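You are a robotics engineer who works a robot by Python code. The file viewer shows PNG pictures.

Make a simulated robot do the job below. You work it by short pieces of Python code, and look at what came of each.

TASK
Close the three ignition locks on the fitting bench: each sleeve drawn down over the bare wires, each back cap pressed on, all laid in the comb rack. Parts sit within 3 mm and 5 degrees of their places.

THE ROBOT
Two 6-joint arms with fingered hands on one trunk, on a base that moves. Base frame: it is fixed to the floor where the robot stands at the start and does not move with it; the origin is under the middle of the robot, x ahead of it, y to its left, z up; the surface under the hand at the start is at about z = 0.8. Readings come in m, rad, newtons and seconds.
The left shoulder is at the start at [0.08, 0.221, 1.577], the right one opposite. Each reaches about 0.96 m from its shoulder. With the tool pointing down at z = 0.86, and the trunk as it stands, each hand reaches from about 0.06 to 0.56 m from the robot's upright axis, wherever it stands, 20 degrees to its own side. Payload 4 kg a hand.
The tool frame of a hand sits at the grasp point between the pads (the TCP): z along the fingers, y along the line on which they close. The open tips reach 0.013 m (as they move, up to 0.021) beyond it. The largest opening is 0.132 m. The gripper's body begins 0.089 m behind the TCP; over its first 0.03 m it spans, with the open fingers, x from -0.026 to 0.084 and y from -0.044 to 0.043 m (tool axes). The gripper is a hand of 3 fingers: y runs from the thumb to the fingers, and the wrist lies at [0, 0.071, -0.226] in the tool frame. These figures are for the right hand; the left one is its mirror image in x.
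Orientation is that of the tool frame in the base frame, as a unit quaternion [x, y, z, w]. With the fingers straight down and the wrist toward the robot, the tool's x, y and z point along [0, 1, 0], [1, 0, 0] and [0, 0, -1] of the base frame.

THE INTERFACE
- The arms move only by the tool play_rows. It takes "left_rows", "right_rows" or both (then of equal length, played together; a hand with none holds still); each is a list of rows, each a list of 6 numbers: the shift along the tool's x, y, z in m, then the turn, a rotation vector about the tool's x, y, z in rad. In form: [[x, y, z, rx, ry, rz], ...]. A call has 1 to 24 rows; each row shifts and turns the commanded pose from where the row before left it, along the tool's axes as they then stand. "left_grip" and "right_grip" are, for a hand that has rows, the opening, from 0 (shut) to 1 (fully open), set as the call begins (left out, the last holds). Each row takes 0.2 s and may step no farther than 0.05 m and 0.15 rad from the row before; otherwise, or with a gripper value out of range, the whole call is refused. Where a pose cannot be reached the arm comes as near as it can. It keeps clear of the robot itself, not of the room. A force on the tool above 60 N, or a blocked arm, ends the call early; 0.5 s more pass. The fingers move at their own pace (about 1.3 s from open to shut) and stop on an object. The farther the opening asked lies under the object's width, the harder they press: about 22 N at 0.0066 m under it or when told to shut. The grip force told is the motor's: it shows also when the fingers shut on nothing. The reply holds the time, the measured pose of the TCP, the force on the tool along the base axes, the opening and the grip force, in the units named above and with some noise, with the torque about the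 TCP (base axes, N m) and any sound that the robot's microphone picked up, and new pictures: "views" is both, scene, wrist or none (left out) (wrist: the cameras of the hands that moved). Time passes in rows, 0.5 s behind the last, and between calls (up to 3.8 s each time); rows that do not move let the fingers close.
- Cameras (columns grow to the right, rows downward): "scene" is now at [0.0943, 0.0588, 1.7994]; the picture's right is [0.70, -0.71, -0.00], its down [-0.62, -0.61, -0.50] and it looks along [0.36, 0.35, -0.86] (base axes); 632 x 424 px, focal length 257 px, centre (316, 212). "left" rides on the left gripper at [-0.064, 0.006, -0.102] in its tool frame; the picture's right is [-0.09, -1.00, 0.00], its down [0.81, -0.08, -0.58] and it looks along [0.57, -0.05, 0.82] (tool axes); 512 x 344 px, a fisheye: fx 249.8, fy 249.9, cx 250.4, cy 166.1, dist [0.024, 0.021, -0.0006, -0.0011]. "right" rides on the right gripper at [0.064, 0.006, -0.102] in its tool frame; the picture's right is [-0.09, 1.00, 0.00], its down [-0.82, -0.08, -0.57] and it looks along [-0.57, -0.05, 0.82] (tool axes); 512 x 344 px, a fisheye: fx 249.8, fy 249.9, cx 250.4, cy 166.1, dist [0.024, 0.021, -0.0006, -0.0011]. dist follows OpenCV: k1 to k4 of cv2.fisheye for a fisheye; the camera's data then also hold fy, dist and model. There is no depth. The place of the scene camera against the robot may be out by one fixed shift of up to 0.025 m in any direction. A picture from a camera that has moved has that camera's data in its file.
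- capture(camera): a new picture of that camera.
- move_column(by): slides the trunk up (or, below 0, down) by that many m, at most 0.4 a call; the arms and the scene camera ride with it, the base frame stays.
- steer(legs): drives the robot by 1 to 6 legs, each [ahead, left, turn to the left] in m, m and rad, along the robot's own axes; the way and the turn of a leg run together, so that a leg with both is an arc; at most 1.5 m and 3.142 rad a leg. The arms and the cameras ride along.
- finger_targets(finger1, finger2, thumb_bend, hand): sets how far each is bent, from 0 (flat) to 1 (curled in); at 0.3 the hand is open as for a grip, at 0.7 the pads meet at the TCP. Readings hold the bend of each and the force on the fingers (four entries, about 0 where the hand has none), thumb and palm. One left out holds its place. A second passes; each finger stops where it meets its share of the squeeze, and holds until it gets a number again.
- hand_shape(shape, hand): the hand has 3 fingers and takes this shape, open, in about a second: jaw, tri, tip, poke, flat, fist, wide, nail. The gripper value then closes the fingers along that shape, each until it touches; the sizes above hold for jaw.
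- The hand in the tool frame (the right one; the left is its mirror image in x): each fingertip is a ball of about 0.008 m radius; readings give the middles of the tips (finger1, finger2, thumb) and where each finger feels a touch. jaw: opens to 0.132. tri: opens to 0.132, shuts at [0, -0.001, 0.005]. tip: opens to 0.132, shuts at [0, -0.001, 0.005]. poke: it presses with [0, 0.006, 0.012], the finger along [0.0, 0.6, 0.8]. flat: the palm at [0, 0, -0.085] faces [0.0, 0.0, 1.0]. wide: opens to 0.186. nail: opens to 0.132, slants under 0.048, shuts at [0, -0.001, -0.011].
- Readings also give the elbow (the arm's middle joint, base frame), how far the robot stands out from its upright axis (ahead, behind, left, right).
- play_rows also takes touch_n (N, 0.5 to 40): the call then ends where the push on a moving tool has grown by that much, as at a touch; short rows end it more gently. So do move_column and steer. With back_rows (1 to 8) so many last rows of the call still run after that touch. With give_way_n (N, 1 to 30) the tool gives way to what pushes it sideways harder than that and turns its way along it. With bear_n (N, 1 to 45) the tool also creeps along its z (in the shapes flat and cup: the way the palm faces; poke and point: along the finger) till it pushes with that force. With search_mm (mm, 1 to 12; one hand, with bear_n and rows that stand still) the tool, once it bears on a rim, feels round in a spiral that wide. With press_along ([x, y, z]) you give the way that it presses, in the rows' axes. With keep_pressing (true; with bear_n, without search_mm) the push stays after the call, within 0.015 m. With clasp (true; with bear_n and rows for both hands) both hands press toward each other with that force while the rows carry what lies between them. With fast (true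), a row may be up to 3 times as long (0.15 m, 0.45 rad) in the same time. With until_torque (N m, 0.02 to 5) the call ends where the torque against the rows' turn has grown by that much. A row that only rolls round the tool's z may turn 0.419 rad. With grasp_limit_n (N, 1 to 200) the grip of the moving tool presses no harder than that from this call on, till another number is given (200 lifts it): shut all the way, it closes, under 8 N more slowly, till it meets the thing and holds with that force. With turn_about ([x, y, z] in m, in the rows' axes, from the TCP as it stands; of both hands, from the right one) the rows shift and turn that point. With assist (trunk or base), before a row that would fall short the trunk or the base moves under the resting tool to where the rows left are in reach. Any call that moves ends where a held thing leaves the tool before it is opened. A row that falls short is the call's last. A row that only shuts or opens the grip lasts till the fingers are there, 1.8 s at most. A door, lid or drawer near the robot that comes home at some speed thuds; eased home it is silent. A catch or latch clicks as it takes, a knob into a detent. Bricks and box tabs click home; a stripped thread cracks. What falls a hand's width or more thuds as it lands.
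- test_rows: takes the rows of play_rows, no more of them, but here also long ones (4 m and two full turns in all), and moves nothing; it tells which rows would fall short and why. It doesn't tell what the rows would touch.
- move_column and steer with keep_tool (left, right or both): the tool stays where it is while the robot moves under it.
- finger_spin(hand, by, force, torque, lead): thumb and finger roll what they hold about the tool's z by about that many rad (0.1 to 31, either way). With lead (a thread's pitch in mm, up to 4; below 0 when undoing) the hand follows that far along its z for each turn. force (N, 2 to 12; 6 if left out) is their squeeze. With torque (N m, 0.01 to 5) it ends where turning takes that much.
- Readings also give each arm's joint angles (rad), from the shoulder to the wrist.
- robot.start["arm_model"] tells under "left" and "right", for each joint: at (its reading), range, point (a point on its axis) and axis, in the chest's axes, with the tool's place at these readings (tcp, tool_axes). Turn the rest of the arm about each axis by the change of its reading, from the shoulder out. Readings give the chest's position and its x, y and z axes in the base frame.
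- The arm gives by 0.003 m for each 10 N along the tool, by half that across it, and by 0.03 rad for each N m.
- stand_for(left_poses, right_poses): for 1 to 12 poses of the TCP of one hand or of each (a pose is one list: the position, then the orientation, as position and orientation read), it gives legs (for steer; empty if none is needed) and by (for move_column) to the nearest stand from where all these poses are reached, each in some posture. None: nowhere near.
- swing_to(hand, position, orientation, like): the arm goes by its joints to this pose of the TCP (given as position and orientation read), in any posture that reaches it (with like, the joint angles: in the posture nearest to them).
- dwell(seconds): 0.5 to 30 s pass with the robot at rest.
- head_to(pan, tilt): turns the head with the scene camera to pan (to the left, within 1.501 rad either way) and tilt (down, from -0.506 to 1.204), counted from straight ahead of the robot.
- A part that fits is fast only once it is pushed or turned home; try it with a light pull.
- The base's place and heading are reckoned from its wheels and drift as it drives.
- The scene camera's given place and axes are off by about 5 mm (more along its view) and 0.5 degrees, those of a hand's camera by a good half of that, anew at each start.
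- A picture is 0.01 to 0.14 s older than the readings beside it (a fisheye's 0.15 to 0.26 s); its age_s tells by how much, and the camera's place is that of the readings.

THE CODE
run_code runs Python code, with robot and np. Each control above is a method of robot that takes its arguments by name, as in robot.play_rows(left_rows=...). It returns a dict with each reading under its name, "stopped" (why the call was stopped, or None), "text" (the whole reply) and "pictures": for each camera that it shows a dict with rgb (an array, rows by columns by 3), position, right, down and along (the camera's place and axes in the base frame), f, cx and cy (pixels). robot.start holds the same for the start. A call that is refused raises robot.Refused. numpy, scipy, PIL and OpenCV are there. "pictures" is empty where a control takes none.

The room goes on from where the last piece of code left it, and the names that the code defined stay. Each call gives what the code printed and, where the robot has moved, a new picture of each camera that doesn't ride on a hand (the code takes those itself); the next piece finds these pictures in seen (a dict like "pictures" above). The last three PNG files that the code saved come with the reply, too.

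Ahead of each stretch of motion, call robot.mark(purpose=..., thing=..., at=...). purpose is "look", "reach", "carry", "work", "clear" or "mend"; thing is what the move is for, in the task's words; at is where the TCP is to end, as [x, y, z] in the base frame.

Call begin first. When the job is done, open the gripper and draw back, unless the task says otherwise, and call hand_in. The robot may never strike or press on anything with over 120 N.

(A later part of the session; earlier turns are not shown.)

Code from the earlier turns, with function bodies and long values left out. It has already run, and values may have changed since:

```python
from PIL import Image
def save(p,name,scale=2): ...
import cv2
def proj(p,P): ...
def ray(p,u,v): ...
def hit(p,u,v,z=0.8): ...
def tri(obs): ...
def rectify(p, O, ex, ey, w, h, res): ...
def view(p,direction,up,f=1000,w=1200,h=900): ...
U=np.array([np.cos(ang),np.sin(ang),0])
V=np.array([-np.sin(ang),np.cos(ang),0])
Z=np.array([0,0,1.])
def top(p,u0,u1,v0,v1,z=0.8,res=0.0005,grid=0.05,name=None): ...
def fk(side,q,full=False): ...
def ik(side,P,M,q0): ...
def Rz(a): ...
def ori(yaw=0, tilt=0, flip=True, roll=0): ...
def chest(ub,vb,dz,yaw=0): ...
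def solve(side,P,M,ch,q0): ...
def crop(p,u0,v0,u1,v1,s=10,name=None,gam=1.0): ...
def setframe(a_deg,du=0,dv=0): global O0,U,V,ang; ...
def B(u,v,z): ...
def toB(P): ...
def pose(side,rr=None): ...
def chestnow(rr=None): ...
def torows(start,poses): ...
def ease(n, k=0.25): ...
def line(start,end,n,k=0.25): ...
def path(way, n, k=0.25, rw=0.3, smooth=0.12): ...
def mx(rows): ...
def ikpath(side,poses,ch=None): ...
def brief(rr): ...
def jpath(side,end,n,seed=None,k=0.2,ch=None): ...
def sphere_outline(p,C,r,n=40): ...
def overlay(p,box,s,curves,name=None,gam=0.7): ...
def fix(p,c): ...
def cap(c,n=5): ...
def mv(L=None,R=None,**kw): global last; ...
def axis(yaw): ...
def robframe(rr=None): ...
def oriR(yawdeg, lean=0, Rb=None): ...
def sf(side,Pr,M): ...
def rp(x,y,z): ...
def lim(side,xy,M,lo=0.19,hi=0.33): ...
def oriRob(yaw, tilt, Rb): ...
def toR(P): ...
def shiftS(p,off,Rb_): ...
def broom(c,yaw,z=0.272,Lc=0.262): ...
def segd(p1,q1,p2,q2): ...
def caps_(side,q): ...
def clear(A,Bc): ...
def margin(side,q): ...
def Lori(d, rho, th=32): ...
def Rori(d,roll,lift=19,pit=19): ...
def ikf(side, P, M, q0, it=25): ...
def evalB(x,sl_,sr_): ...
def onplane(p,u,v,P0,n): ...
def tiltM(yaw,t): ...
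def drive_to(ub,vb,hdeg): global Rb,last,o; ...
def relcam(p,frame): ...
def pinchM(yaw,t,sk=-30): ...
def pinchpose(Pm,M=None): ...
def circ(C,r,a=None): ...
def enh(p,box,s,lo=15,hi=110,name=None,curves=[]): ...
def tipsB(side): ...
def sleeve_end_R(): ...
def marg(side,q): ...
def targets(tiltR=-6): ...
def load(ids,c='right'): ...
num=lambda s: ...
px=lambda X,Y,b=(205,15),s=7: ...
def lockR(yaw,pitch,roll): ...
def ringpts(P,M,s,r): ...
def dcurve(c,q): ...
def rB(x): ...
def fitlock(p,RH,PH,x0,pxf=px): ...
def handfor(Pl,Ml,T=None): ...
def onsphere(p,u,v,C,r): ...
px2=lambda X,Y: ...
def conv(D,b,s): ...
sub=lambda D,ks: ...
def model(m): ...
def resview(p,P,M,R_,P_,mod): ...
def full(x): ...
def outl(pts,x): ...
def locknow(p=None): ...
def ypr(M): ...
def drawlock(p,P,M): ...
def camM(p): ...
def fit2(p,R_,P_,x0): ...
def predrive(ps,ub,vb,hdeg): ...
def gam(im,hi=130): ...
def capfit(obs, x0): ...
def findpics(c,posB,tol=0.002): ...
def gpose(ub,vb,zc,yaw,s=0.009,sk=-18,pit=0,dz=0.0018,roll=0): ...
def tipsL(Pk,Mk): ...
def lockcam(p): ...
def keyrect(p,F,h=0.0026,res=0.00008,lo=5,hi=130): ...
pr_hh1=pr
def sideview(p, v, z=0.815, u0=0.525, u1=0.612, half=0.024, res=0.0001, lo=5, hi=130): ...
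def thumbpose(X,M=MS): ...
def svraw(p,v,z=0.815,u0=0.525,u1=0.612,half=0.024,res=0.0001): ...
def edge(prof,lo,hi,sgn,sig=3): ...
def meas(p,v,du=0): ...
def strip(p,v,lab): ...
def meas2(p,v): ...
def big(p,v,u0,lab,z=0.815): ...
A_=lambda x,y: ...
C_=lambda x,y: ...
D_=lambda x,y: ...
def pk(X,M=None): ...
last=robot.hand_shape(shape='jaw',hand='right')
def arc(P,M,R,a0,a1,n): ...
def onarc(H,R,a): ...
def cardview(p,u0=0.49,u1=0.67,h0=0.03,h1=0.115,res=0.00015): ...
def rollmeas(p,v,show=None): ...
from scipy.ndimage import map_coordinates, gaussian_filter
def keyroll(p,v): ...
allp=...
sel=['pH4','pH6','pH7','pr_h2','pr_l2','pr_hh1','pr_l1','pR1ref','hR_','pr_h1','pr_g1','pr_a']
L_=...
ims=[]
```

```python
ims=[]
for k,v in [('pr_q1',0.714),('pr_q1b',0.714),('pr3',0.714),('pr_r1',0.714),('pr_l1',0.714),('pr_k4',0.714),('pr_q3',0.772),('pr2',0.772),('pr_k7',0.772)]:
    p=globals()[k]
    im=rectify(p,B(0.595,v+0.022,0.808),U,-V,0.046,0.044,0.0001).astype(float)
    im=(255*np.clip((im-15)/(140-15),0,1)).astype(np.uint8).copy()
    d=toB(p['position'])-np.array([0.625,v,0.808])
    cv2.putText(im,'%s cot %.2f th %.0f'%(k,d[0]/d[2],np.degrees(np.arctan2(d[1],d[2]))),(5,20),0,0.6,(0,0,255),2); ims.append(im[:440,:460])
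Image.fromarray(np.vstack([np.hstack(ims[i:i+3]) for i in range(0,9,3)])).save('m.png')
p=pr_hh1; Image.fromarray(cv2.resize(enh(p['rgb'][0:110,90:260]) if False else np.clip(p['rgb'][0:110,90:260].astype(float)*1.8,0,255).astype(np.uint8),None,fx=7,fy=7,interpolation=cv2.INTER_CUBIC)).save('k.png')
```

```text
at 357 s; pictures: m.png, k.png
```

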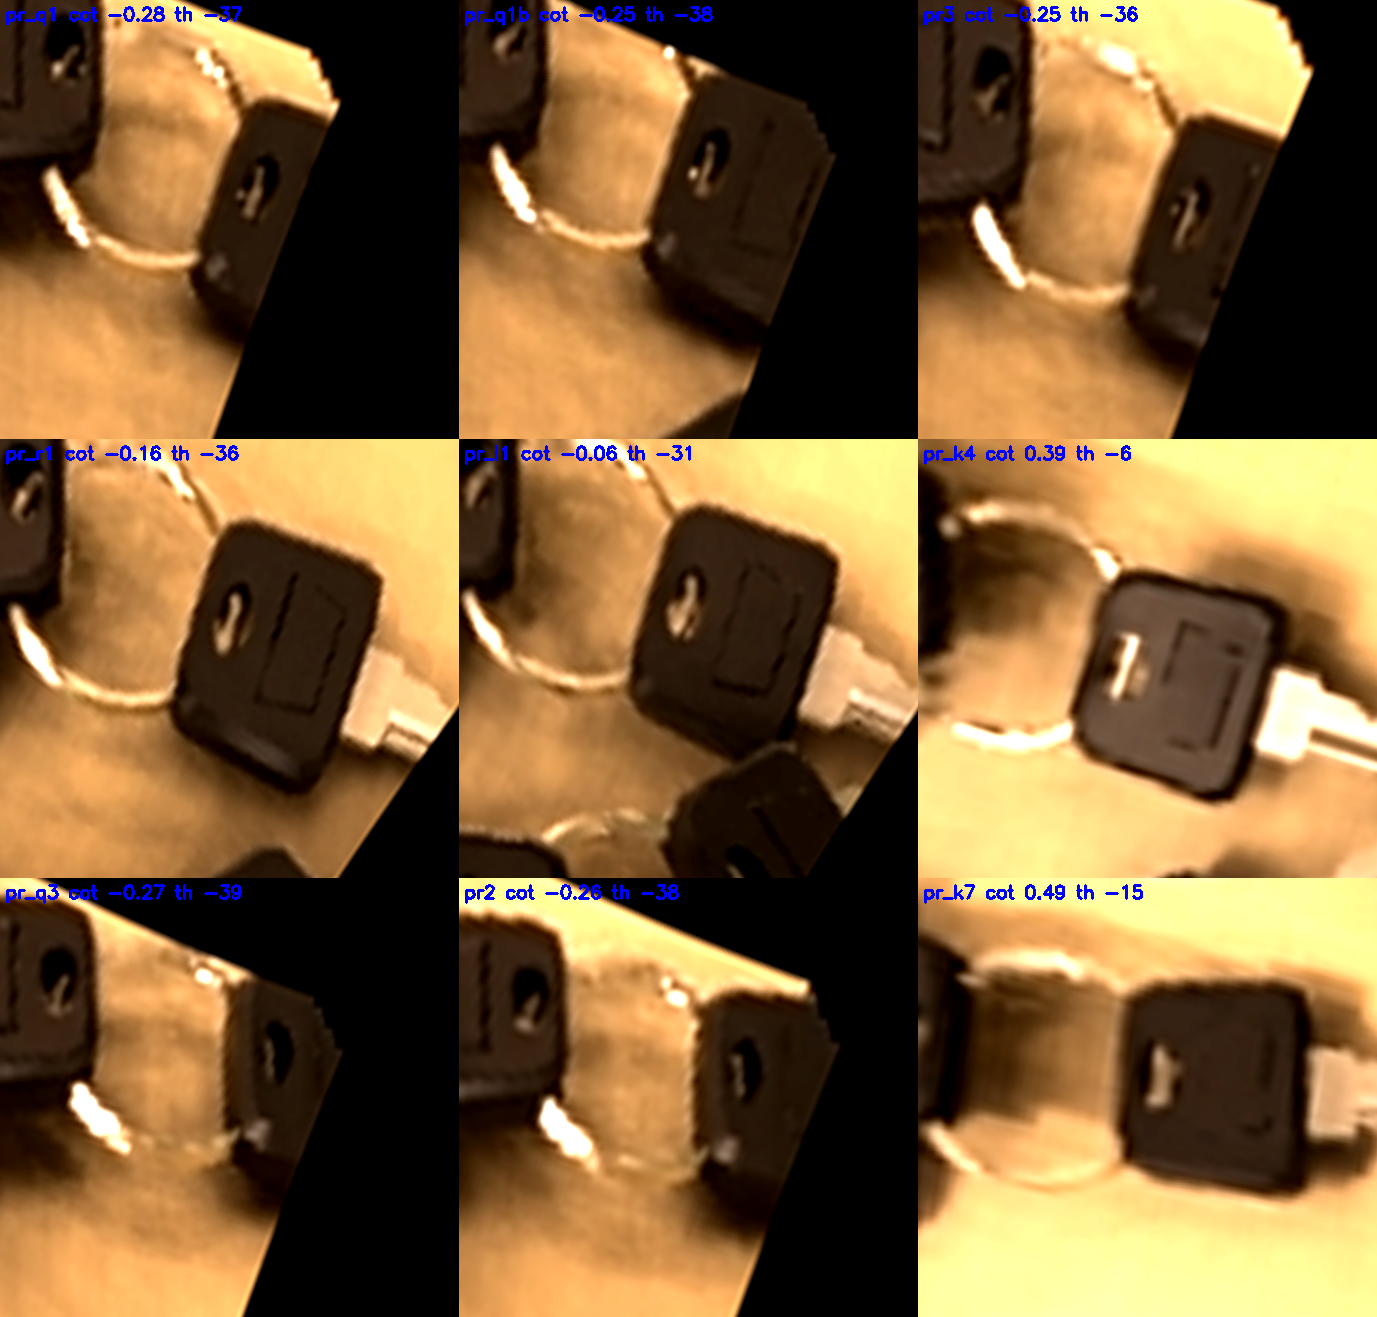

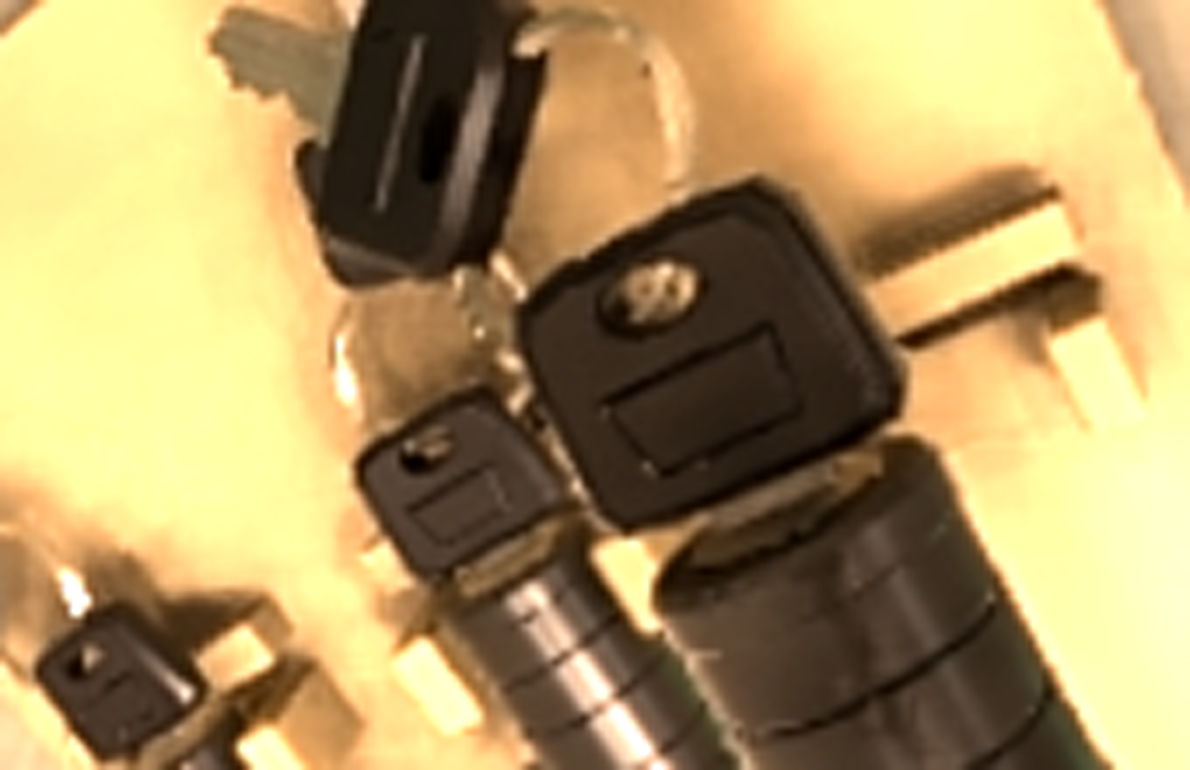

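```python
rowsI=[]
for ks in (['pr_q3','pr_q3c','pr_q1','pr_q1b'],['pr_q2','pr_q2c','pr','pr2']):
    r_=[]
    for k in ks:
        im=rectify(globals()[k],B(0.345,0.795,0.815),U,-V,0.075,0.14,0.0002).astype(float)
        im=(255*np.clip((im-10)/(220-10),0,1)).astype(np.uint8).copy(); cv2.putText(im,'%s %.3f'%(k,toB(globals()[k]['position'])[1]),(5,20),0,0.6,(255,0,0),2); r_.append(im[:700,:375])
    rowsI.append(np.hstack(r_))
Image.fromarray(np.vstack(rowsI)).save('m.png')
for v in (0.776,0.724,0.672):
  for k in ['pr_s3','pr_t3c','pr_s2','pr_q3','pr_q3b','pr_q3c','pr_q1','pr_q1b','pr_q2','pr_q2b','pr_q2c','pr','pr2','pr3']:
    try:
        m=meas2(globals()[k],v)
        if abs(m['th'])<30: print(v,k,{a:float(b) for a,b in m.items()})
    except Exception as e: pass
```

```text
0.776 pr_s3 {'th': -29.0, 'key': 0.78, 'kw': 18.22, 'b33': 0.64, 'b15': -0.15}
0.776 pr_t3c {'th': -29.3, 'key': 0.84, 'kw': 18.13, 'b33': 0.7, 'b15': 0.05}
0.776 pr_s2 {'th': -9.4, 'key': -0.54, 'kw': 13.49, 'b33': -5.41, 'b15': -1.24}
0.776 pr_q2 {'th': -25.2, 'key': -0.19, 'kw': 18.69, 'b33': 0.35, 'b15': 0.08}
0.776 pr_q2b {'th': -25.2, 'key': -0.51, 'kw': 18.95, 'b33': -0.05, 'b15': -0.27}
0.776 pr_q2c {'th': -25.2, 'key': -0.47, 'kw': 18.98, 'b33': -0.19, 'b15': -0.51}
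0.776 pr {'th': -29.2, 'key': 0.2, 'kw': 18.09, 'b33': 0.54, 'b15': 0.14}
0.724 pr_s3 {'th': -11.0, 'key': -0.83, 'kw': 20.7, 'b33': -0.49, 'b15': -0.95}
0.724 pr_t3c {'th': -10.0, 'key': 0.45, 'kw': 20.23, 'b33': 1.07, 'b15': 0.85}
0.724 pr_s2 {'th': 11.3, 'key': -1.74, 'kw': 20.49, 'b33': -1.32, 'b15': -1.54}
0.724 pr_q3 {'th': -25.5, 'key': -0.16, 'kw': 19.75, 'b33': 0.36, 'b15': 0.23}
0.724 pr_q3b {'th': -25.3, 'key': 0.05, 'kw': 19.93, 'b33': 0.6, 'b15': 0.54}
0.724 pr_q3c {'th': -24.0, 'key': 0.75, 'kw': 19.29, 'b33': -4.12, 'b15': 1.33}
0.724 pr_q2 {'th': -4.0, 'key': -1.21, 'kw': 20.87, 'b33': -0.76, 'b15': -1.0}
0.724 pr_q2b {'th': -4.3, 'key': -1.29, 'kw': 20.92, 'b33': -1.01, 'b15': -1.31}
0.724 pr_q2c {'th': -4.4, 'key': -1.31, 'kw': 21.06, 'b33': -1.17, 'b15': -1.49}
0.724 pr {'th': -12.3, 'key': -0.57, 'kw': 20.66, 'b33': -0.28, 'b15': -0.44}
0.724 pr2 {'th': -27.4, 'key': -1.88, 'kw': 16.94, 'b33': -3.01, 'b15': -3.1}
0.672 pr_s3 {'th': 9.4, 'key': -1.86, 'kw': 21.09, 'b33': -1.32, 'b15': -0.73}
0.672 pr_t3c {'th': 11.8, 'key': -1.74, 'kw': 20.79, 'b33': -1.05, 'b15': -0.65}
0.672 pr_s2 {'th': 29.5, 'key': nan, 'kw': nan, 'b33': -1.51, 'b15': -1.25}
0.672 pr_q3 {'th': -4.8, 'key': -0.78, 'kw': 20.26, 'b33': -0.37, 'b15': -0.17}
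0.672 pr_q3b {'th': -4.4, 'key': -1.22, 'kw': 20.78, 'b33': -0.75, 'b15': -0.77}
0.672 pr_q3c {'th': -2.7, 'key': -1.15, 'kw': 20.64, 'b33': -0.8, 'b15': -0.78}
0.672 pr_q1 {'th': -25.0, 'key': -0.2, 'kw': 18.9, 'b33': 0.33, 'b15': 0.22}
0.672 pr_q1b {'th': -26.9, 'key': -0.11, 'kw': 19.19, 'b33': -0.1, 'b15': -0.72}
0.672 pr_q2 {'th': 18.4, 'key': -1.12, 'kw': 20.51, 'b33': -0.41, 'b15': -0.88}
0.672 pr_q2b {'th': 17.8, 'key': -2.11, 'kw': 20.66, 'b33': -1.51, 'b15': -2.07}
0.672 pr_q2c {'th': 17.6, 'key': -2.26, 'kw': 20.84, 'b33': -1.88, 'b15': -2.39}
0.672 pr {'th': 7.1, 'key': -0.42, 'kw': 20.61, 'b33': -0.29, 'b15': -0.64}
0.672 pr2 {'th': -10.3, 'key': 0.35, 'kw': 20.3, 'b33': 0.44, 'b15': -0.01}
0.672 pr3 {'th': -26.7, 'key': -2.23, 'kw': 20.99, 'b33': -2.11, 'b15': -3.68}
at 357 s; pictures: m.png
```

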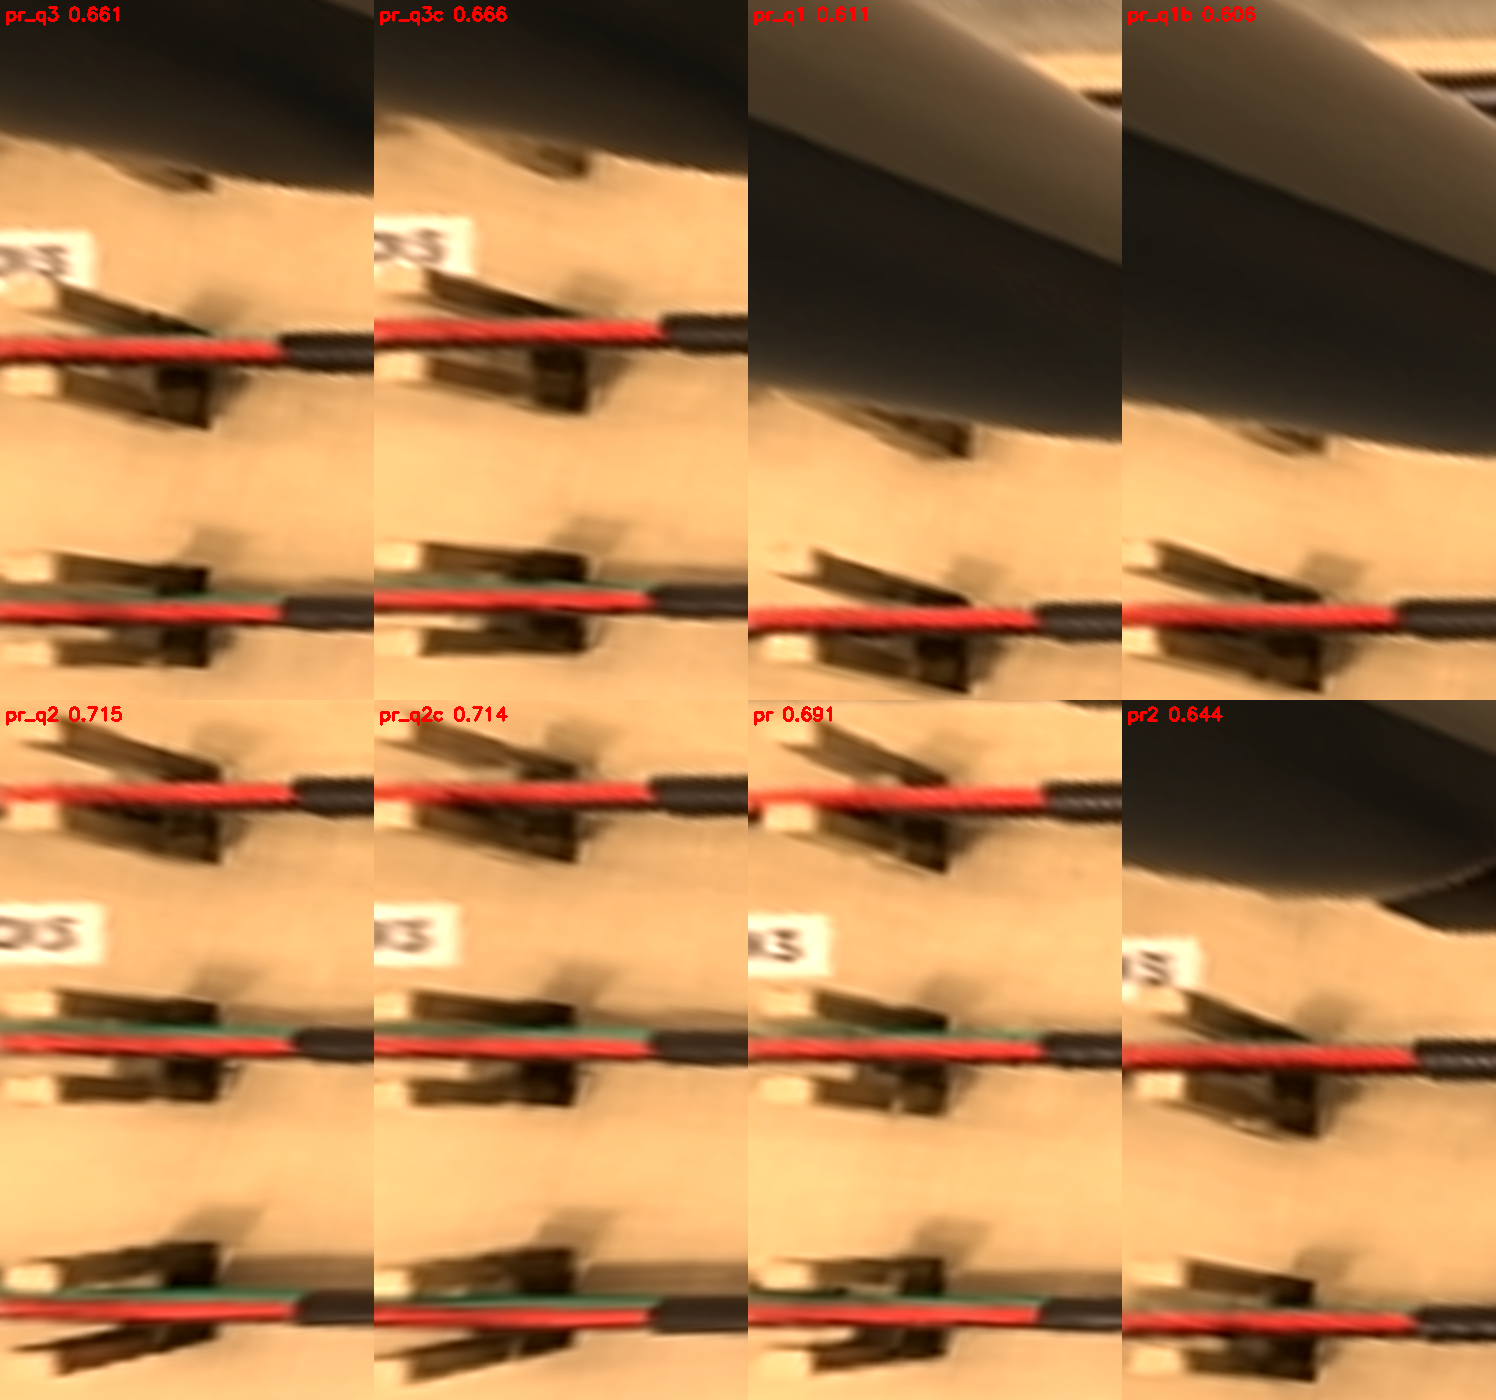

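```python
MK=ori(0,0,roll=0)
P0=pose('right')
X1=B(0.546,0.7222,0.8425)
w=[P0,pk(B(0.541,0.708,0.856),ori(0,0,roll=-2)),pk(X1)]
robot.mark(purpose='mend',thing='ignition lock',at=[float(x) for x in w[-1][0]])
mv(R=path(w,7))
print(tipsB('right'))
pa=cap('right',9); print(toB(pa['position']))
for v in (0.724,0.672):
    try: print(v,rollmeas(pa,v),meas2(pa,v))
    except Exception as e: print(v,e)
Image.fromarray(np.vstack([sideview(pa,v,u0=0.50,u1=0.62,half=0.03,hi=170)[0] for v in (0.724,0.672)])).save('sv.png')
```

```text
stopped: None clock 359.2
left B [0.0025, 0.4987, 0.96] F [-0.1 -0.1 -0.6] T [ 0.02 -0.01 -0.03] gap 0.0661 grip 0.1 ff [0.0, 0.1, 0.0, 0.0, 0.1, 0.0] 
   q [-0.766, -0.087, 0.0, 2.335, -0.51, -1.719, -2.496] tips [[-0.0125, 0.0417, 0.001], [0.0119, 0.0405, 0.0009], [-0.0008, -0.0426, 0.0003]]
right B [0.5459, 0.6462, 0.8457] F [-0.4  0.7 -0.8] T [-0.03 -0.03  0.01] gap 0.1318 grip 0.1 ff [0.0, 0.1, 0.0, 0.0, 0.0, 0.0] 
   q [0.665, 0.286, 0.0, 1.524, 0.452, -1.271, 2.424] tips [[0.0122, 0.0739, 0.0055], [-0.012, 0.0735, 0.0052], [0.0004, -0.0754, 0.0036]]
right joints allow a turn about the tool's z of : [0.349, -1.396]
[[0.558  0.5723 0.8401]
 [0.5338 0.5727 0.8404]
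 [0.5465 0.7216 0.8422]]
[0.611  0.6406 0.9467]
0.724 {'th': -32.3, 'd': 156, 'prot': 6.0, 'roll': 11.1} {'th': np.float64(-32.3), 'key': np.float64(-1.98), 'kw': np.float64(19.57), 'b33': np.float64(-1.56), 'b15': np.float64(-1.63)}
0.672 {'th': -13.4, 'd': 135, 'prot': 4.6, 'roll': -18.1} {'th': np.float64(-13.4), 'key': np.float64(0.19), 'kw': np.float64(20.07), 'b33': np.float64(0.07), 'b15': np.float64(-0.42)}
at 359 s; pictures: scene, sv.png
```

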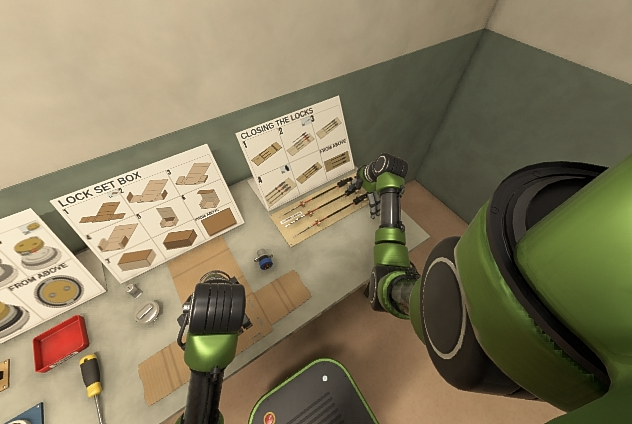

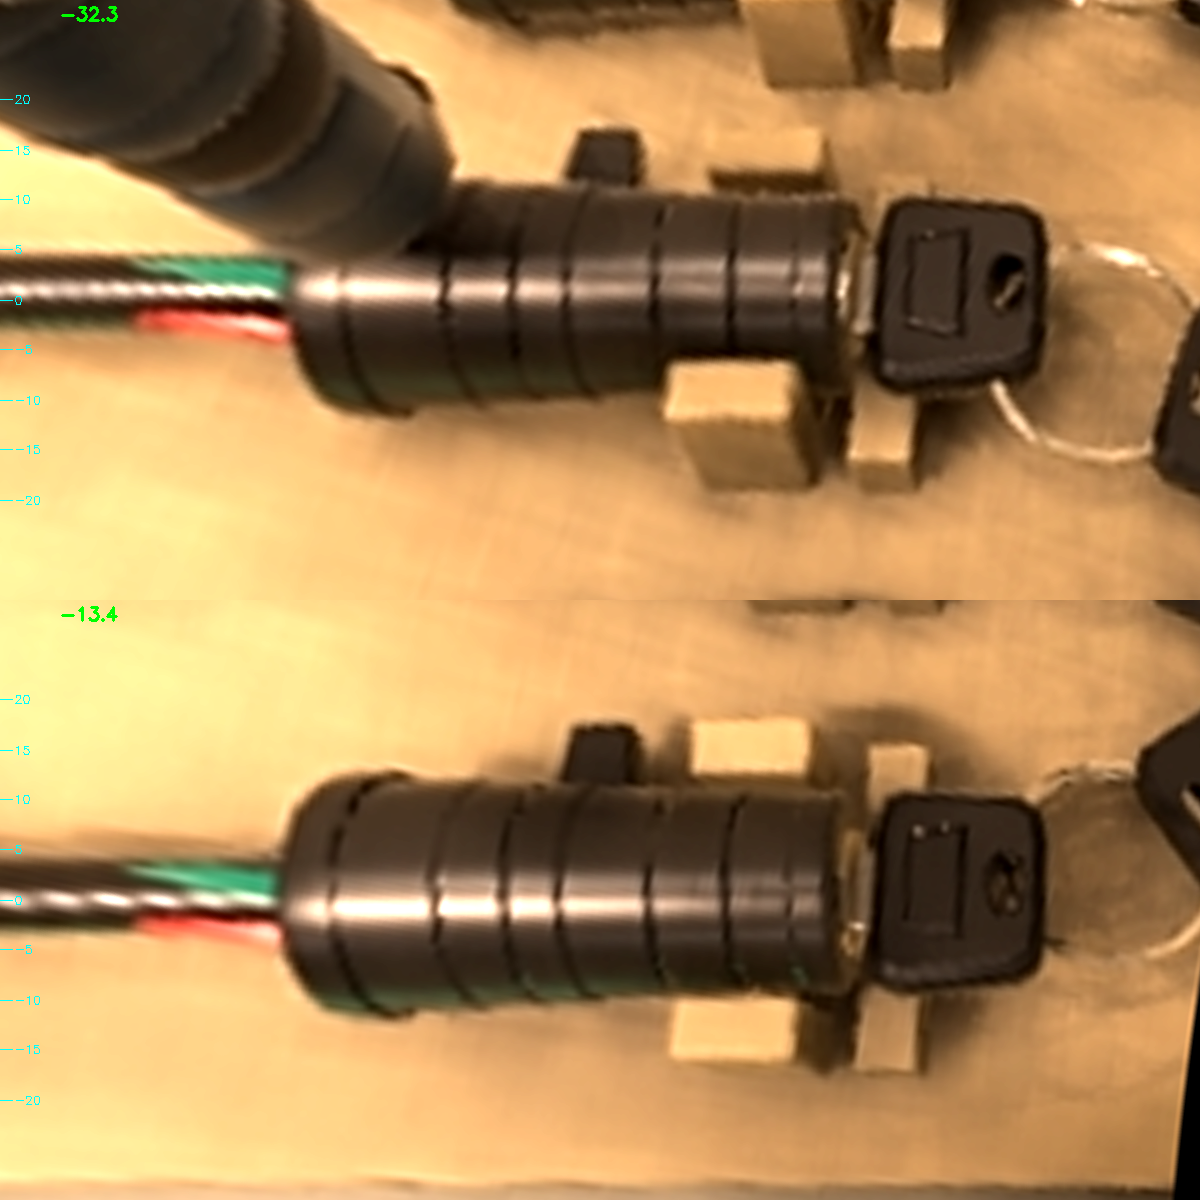

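```python
P0=pose('right'); M0=P0[1]
T=(P0[0]-0.008*Z+0.0012*V,M0)
robot.mark(purpose='mend',thing='ignition lock',at=[float(x) for x in T[0]])
zs=[0.002,0.0035,0.0047,0.0056,0.0064,0.0072,0.008]
mv(R=[(P0[0]-z*Z+min(z/0.004,1)*0.0012*V,M0) for z in zs],touch_n=1.6)
print(tipsB('right')); print(last['text'][-600:])
pb=cap('right',9); print(toB(pb['position']))
print(rollmeas(pb,0.724),meas2(pb,0.724))
Image.fromarray(np.vstack([sideview(p,0.724,u0=0.50,u1=0.62,half=0.025,hi=170)[0] for p in (pa,pb)])).save('sv.png')
```

```text
stopped: stopped in row 7 (right hand): the force on the tool changed by as much as was asked; the commanded pose now lies on the row's line, as far along as the tool got clock 361.1
left B [0.0025, 0.4989, 0.9599] F [-0.1 -0.8 -0.3] T [-0.    0.04  0.03] gap 0.0661 grip 0.1 ff [0.0, 0.0, 0.1, 0.0, 0.0, 0.0] 
   q [-0.766, -0.086, 0.0, 2.335, -0.51, -1.719, -2.496] tips [[-0.0125, 0.0417, 0.001], [0.0119, 0.0405, 0.0009], [-0.0008, -0.0426, 0.0003]]
right B [0.5452, 0.6479, 0.8409] F [-0.8 -0.9  1.6] T [ 0.14 -0.03  0.  ] gap 0.1318 grip 0.1 ff [0.0, 0.1, 0.1, 0.1, 1.4, 0.0] 
   q [0.665, 0.288, 0.0, 1.504, 0.457, -1.25, 2.416] tips [[0.0122, 0.0739, 0.0055], [-0.012, 0.0735, 0.0052], [0.0004, -0.0754, 0.0036]]
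right_touch : [None, None, [0.0004, -0.0749, 0.0123]]
right joints allow a turn about the tool's z of : [0.349, -1.396]
stopped in row 7 (right hand) : the force on the tool changed by as much as was asked; the commanded pose now lies on the row's line, as far along as the tool got
[[0.5573 0.574  0.835 ]
 [0.5331 0.5744 0.8353]
 [0.5455 0.7233 0.8377]]
[0.665, 0.288, 0.0, 1.504, 0.457, -1.25, 2.416]
right_elbow: [0.4517, 0.0292, 1.0289]
right joints allow a turn about the tool's z of: [0.349, -1.396]
trunk travel left (down, up): [-0.63, 0.21]
robot x, y, heading: [0.0879, 0.0956, 0.824]
stands out: [0.622, 0.29, 0.321, 0.607]
chest position: [0.094, 0.0979, 1.3773]
chest axes: [[0.679, 0.7342, -0.0016], [-0.7342, 0.679, 0.001], [0.0018, 0.0005, 1.0]]
head pan, tilt: [-0.548, 0.949]
stopped in row 7 (right hand): the force on the tool changed by as much as was asked; the commanded pose now lies on the row's line, as far along as the tool got
[0.6112 0.6426 0.9417]
{'th': -32.7, 'd': 151, 'prot': 5.73, 'roll': 9.2} {'th': np.float64(-32.7), 'key': np.float64(0.42), 'kw': np.float64(18.97), 'b33': np.float64(-5.29), 'b15': np.float64(0.66)}
at 361 s; pictures: scene, sv.png
```

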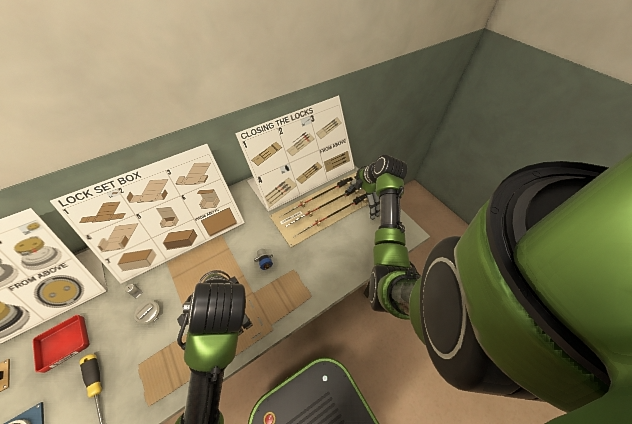

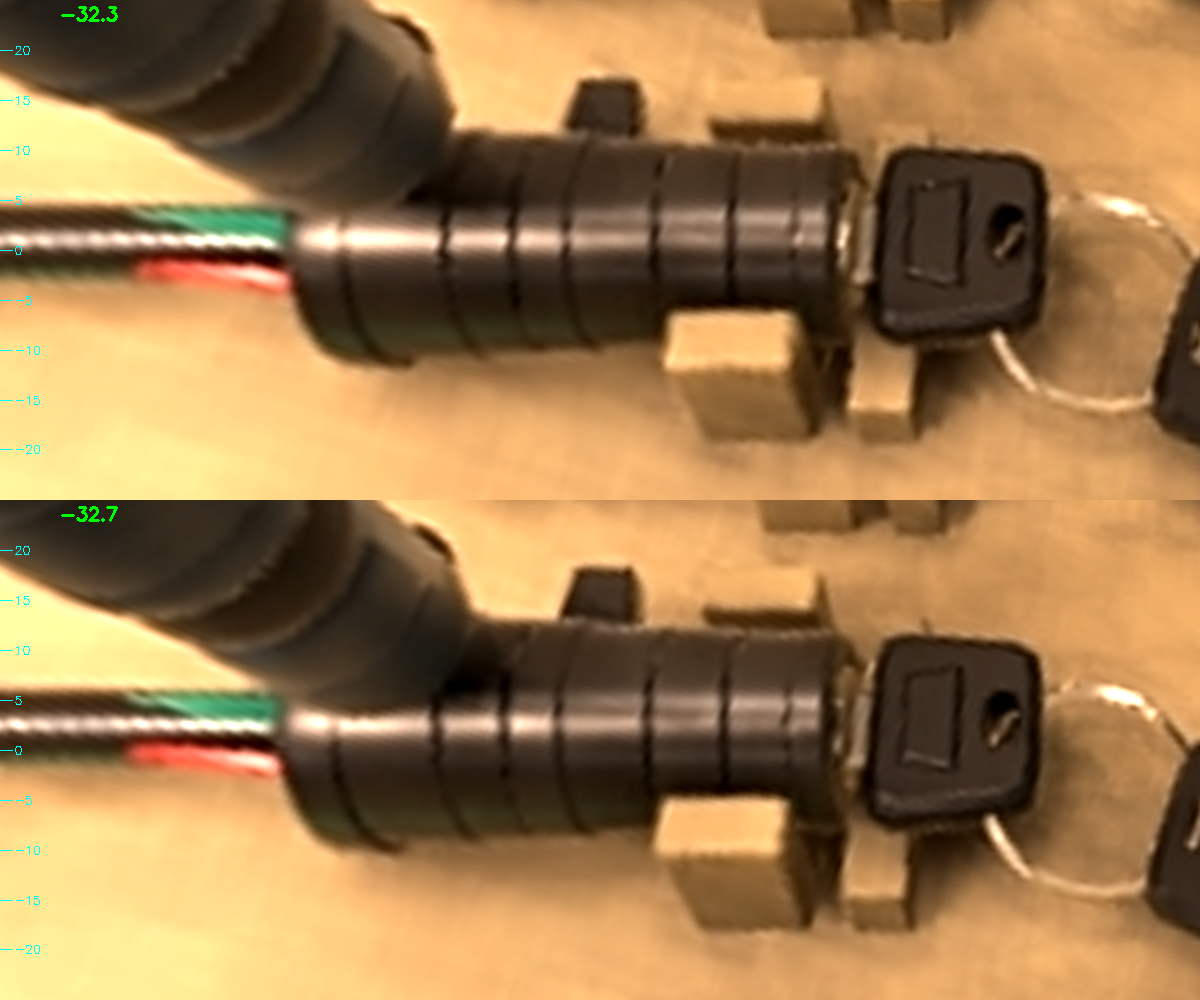

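```python
P0=pose('right'); M0=P0[1]
T=(P0[0]+0.0045*V-0.0005*Z,M0)
robot.mark(purpose='mend',thing='ignition lock',at=[float(x) for x in T[0]])
mv(R=line(P0,T,4))
print(tipsB('right'))
pc=cap('right',9); print(toB(pc['position']))
print(rollmeas(pc,0.724),meas2(pc,0.724))
Image.fromarray(np.vstack([sideview(p,0.724,u0=0.50,u1=0.62,half=0.025,hi=170)[0] for p in (pb,pc)])).save('sv.png')
def forks(ps):
    r_=[]
    for p in ps:
        im=rectify(p,B(0.335,0.795,0.815),U,-V,0.085,0.14,0.0002).astype(float)
        r_.append((255*np.clip((im-10)/(220-10),0,1)).astype(np.uint8)[:700,:425])
    Image.fromarray(np.hstack(r_)).save('f.png')
forks([pa,pb,pc])
```

```text
stopped: None clock 362.3
left B [0.0024, 0.4987, 0.96] F [-0.  -0.9 -1. ] T [ 0.04 -0.02  0.03] gap 0.0661 grip 0.0 ff [0.0, 0.0, 0.1, 0.0, 0.0, 0.0] 
   q [-0.766, -0.086, 0.0, 2.335, -0.51, -1.719, -2.496] tips [[-0.0125, 0.0417, 0.001], [0.0119, 0.0405, 0.0009], [-0.0008, -0.0426, 0.0003]]
right B [0.5468, 0.652, 0.839] F [-0.7  0.6  2. ] T [ 0.19 -0.02  0.01] gap 0.1318 grip 0.0 ff [0.0, 0.0, 0.0, 0.0, 2.5, 0.1] 
   q [0.66, 0.295, 0.0, 1.492, 0.456, -1.243, 2.419] tips [[0.0122, 0.0739, 0.0055], [-0.012, 0.0735, 0.0052], [0.0004, -0.0754, 0.0036]]
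right_touch : [None, None, [0.0002, -0.0748, 0.0123]]
right joints allow a turn about the tool's z of : [0.349, -1.396]
[[0.5586 0.5781 0.8329]
 [0.5344 0.5786 0.8332]
 [0.5475 0.7274 0.836 ]]
[0.6112 0.6458 0.94  ]
{'th': -32.0, 'd': 147, 'prot': 4.22, 'roll': -2.3} {'th': np.float64(-32.0), 'key': np.float64(-1.7), 'kw': np.float64(17.87), 'b33': np.float64(-0.12), 'b15': np.float64(0.01)}
at 362 s; pictures: scene, sv.png, f.png
```

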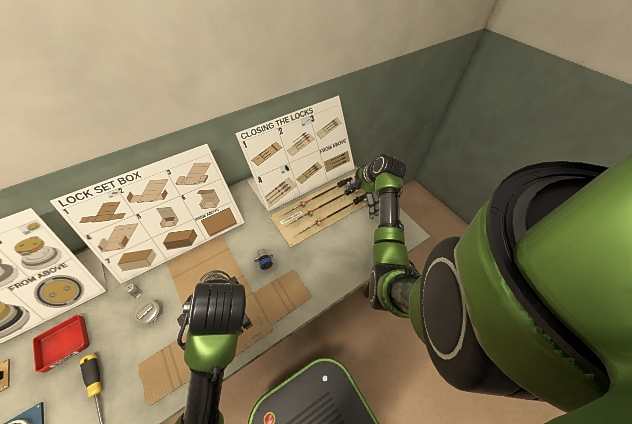

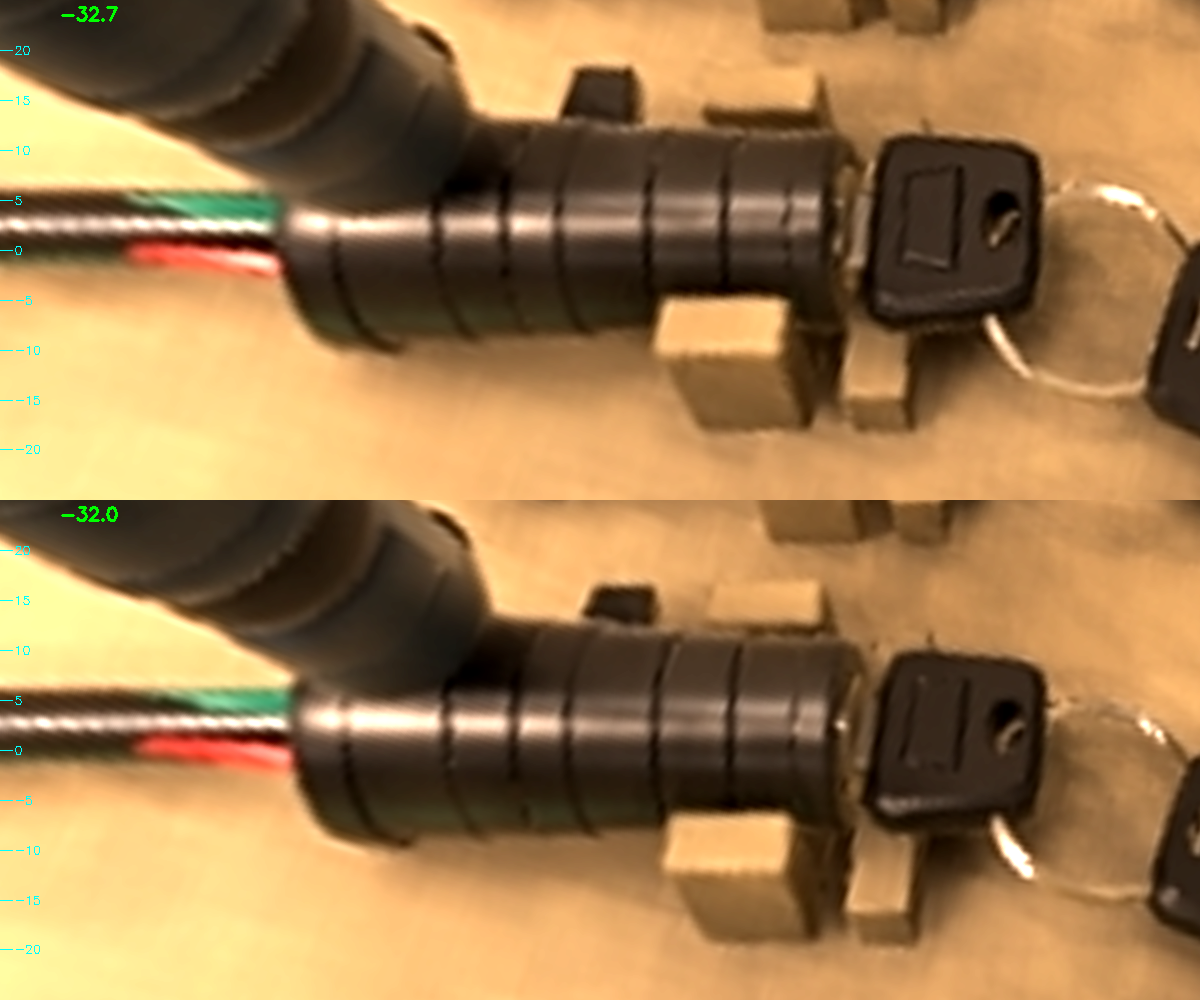

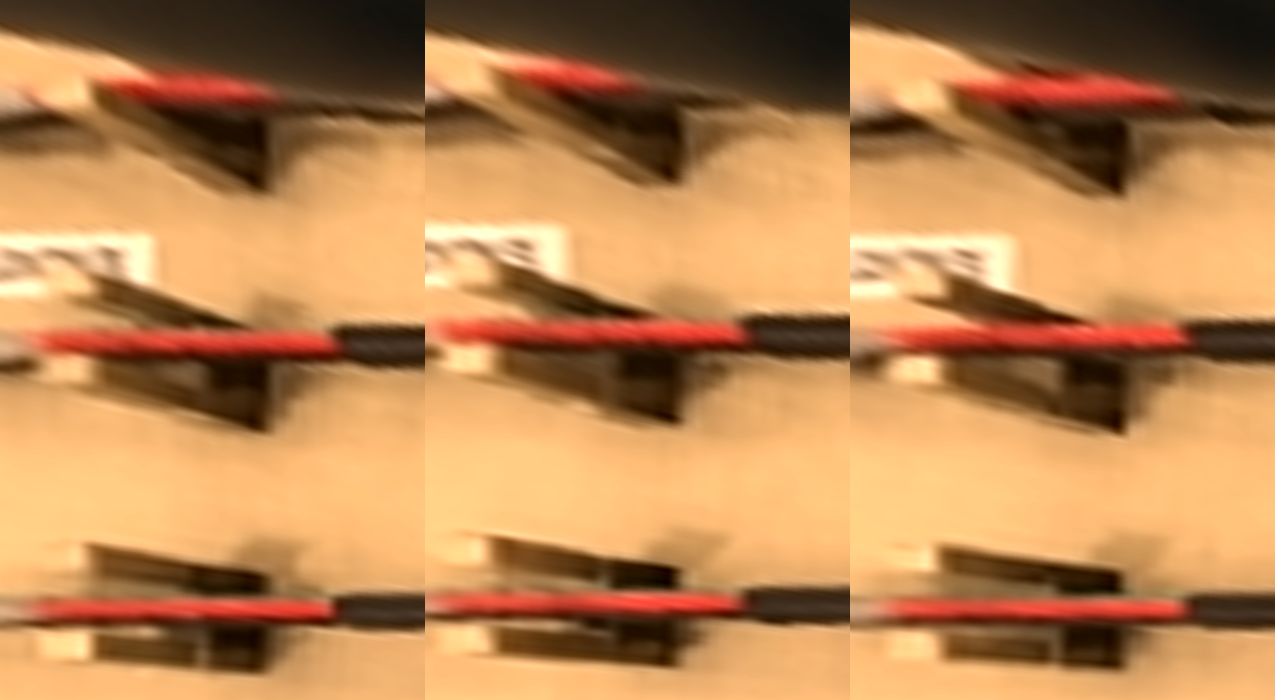

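```python
def reg(p,ref,box,z=0.805,res=0.0002):
    u0,u1,v0,v1=box
    a=rectify(ref,B(u0,v1,z),U,-V,u1-u0,v1-v0,res).astype(np.float32).mean(2); b=rectify(p,B(u0,v1,z),U,-V,u1-u0,v1-v0,res).astype(np.float32).mean(2)
    W=np.eye(2,3,dtype=np.float32)
    cc,W=cv2.findTransformECC(a,b,W,cv2.MOTION_TRANSLATION,(3,100,1e-6),None,9)
    return np.round(np.array([W[0,2],-W[1,2]])*res*1e3,2),round(cc,3)
for p,n in ((pb,'pb'),(pc,'pc')):
    print(n,'lock1 front',reg(p,pa,(0.545,0.60,0.650,0.695),0.815),'lock1 fork',reg(p,pa,(0.34,0.42,0.652,0.692),0.815),'lock1 lead',reg(p,pa,(0.50,0.545,0.655,0.69),0.815))
    for box in [(0.592,0.606,0.712,0.742),(0.560,0.569,0.708,0.742),(0.528,0.548,0.705,0.724),(0.508,0.526,0.716,0.732),(0.39,0.42,0.716,0.734),(0.566,0.592,0.700,0.715)]:
        try: print('   ',box,reg(p,pa,box,0.815))
        except Exception as e: print('   ',box,'x')
ims=[top(p,0.33,0.63,0.70,0.75,z=0.816,res=0.0002,grid=0) for p in (pa,pb,pc)]
ims=[cv2.resize(np.clip(i*1.5,0,255).astype(np.uint8),None,fx=1,fy=2) for i in ims]
for i in ims: cv2.line(i,(0,250),(1500,250),(0,255,255),1)
Image.fromarray(np.vstack(ims)).save('m.png')
```

```text
pb lock1 front (array([-0.97,  1.15], dtype=float32), 0.991) lock1 fork (array([-3.88,  1.28], dtype=float32), 0.977) lock1 lead (array([-1.53,  1.21], dtype=float32), 0.994)
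    (0.592, 0.606, 0.712, 0.742) (array([-0.61,  1.66], dtype=float32), 0.986)
    (0.56, 0.569, 0.708, 0.742) (array([-1.07,  1.75], dtype=float32), 0.97)
    (0.528, 0.548, 0.705, 0.724) (array([-1.13,  1.59], dtype=float32), 0.997)
    (0.508, 0.526, 0.716, 0.732) x
    (0.39, 0.42, 0.716, 0.734) (array([-2.99,  1.87], dtype=float32), 0.979)
    (0.566, 0.592, 0.7, 0.715) (array([-0.81,  1.44], dtype=float32), 0.978)
pc lock1 front (array([-0.1 , -0.03], dtype=float32), 0.991) lock1 fork (array([0.31, 0.16], dtype=float32), 0.986) lock1 lead (array([-0.09,  0.05], dtype=float32), 0.985)
    (0.592, 0.606, 0.712, 0.742) (array([-0.06,  0.72], dtype=float32), 0.899)
    (0.56, 0.569, 0.708, 0.742) (array([0.04, 1.4 ], dtype=float32), 0.938)
    (0.528, 0.548, 0.705, 0.724) (array([-0.22,  2.3 ], dtype=float32), 0.996)
    (0.508, 0.526, 0.716, 0.732) x
    (0.39, 0.42, 0.716, 0.734) (array([0.7 , 0.96], dtype=float32), 0.979)
    (0.566, 0.592, 0.7, 0.715) (array([-0.03,  0.01], dtype=float32), 0.964)
at 362 s; pictures: m.png
```

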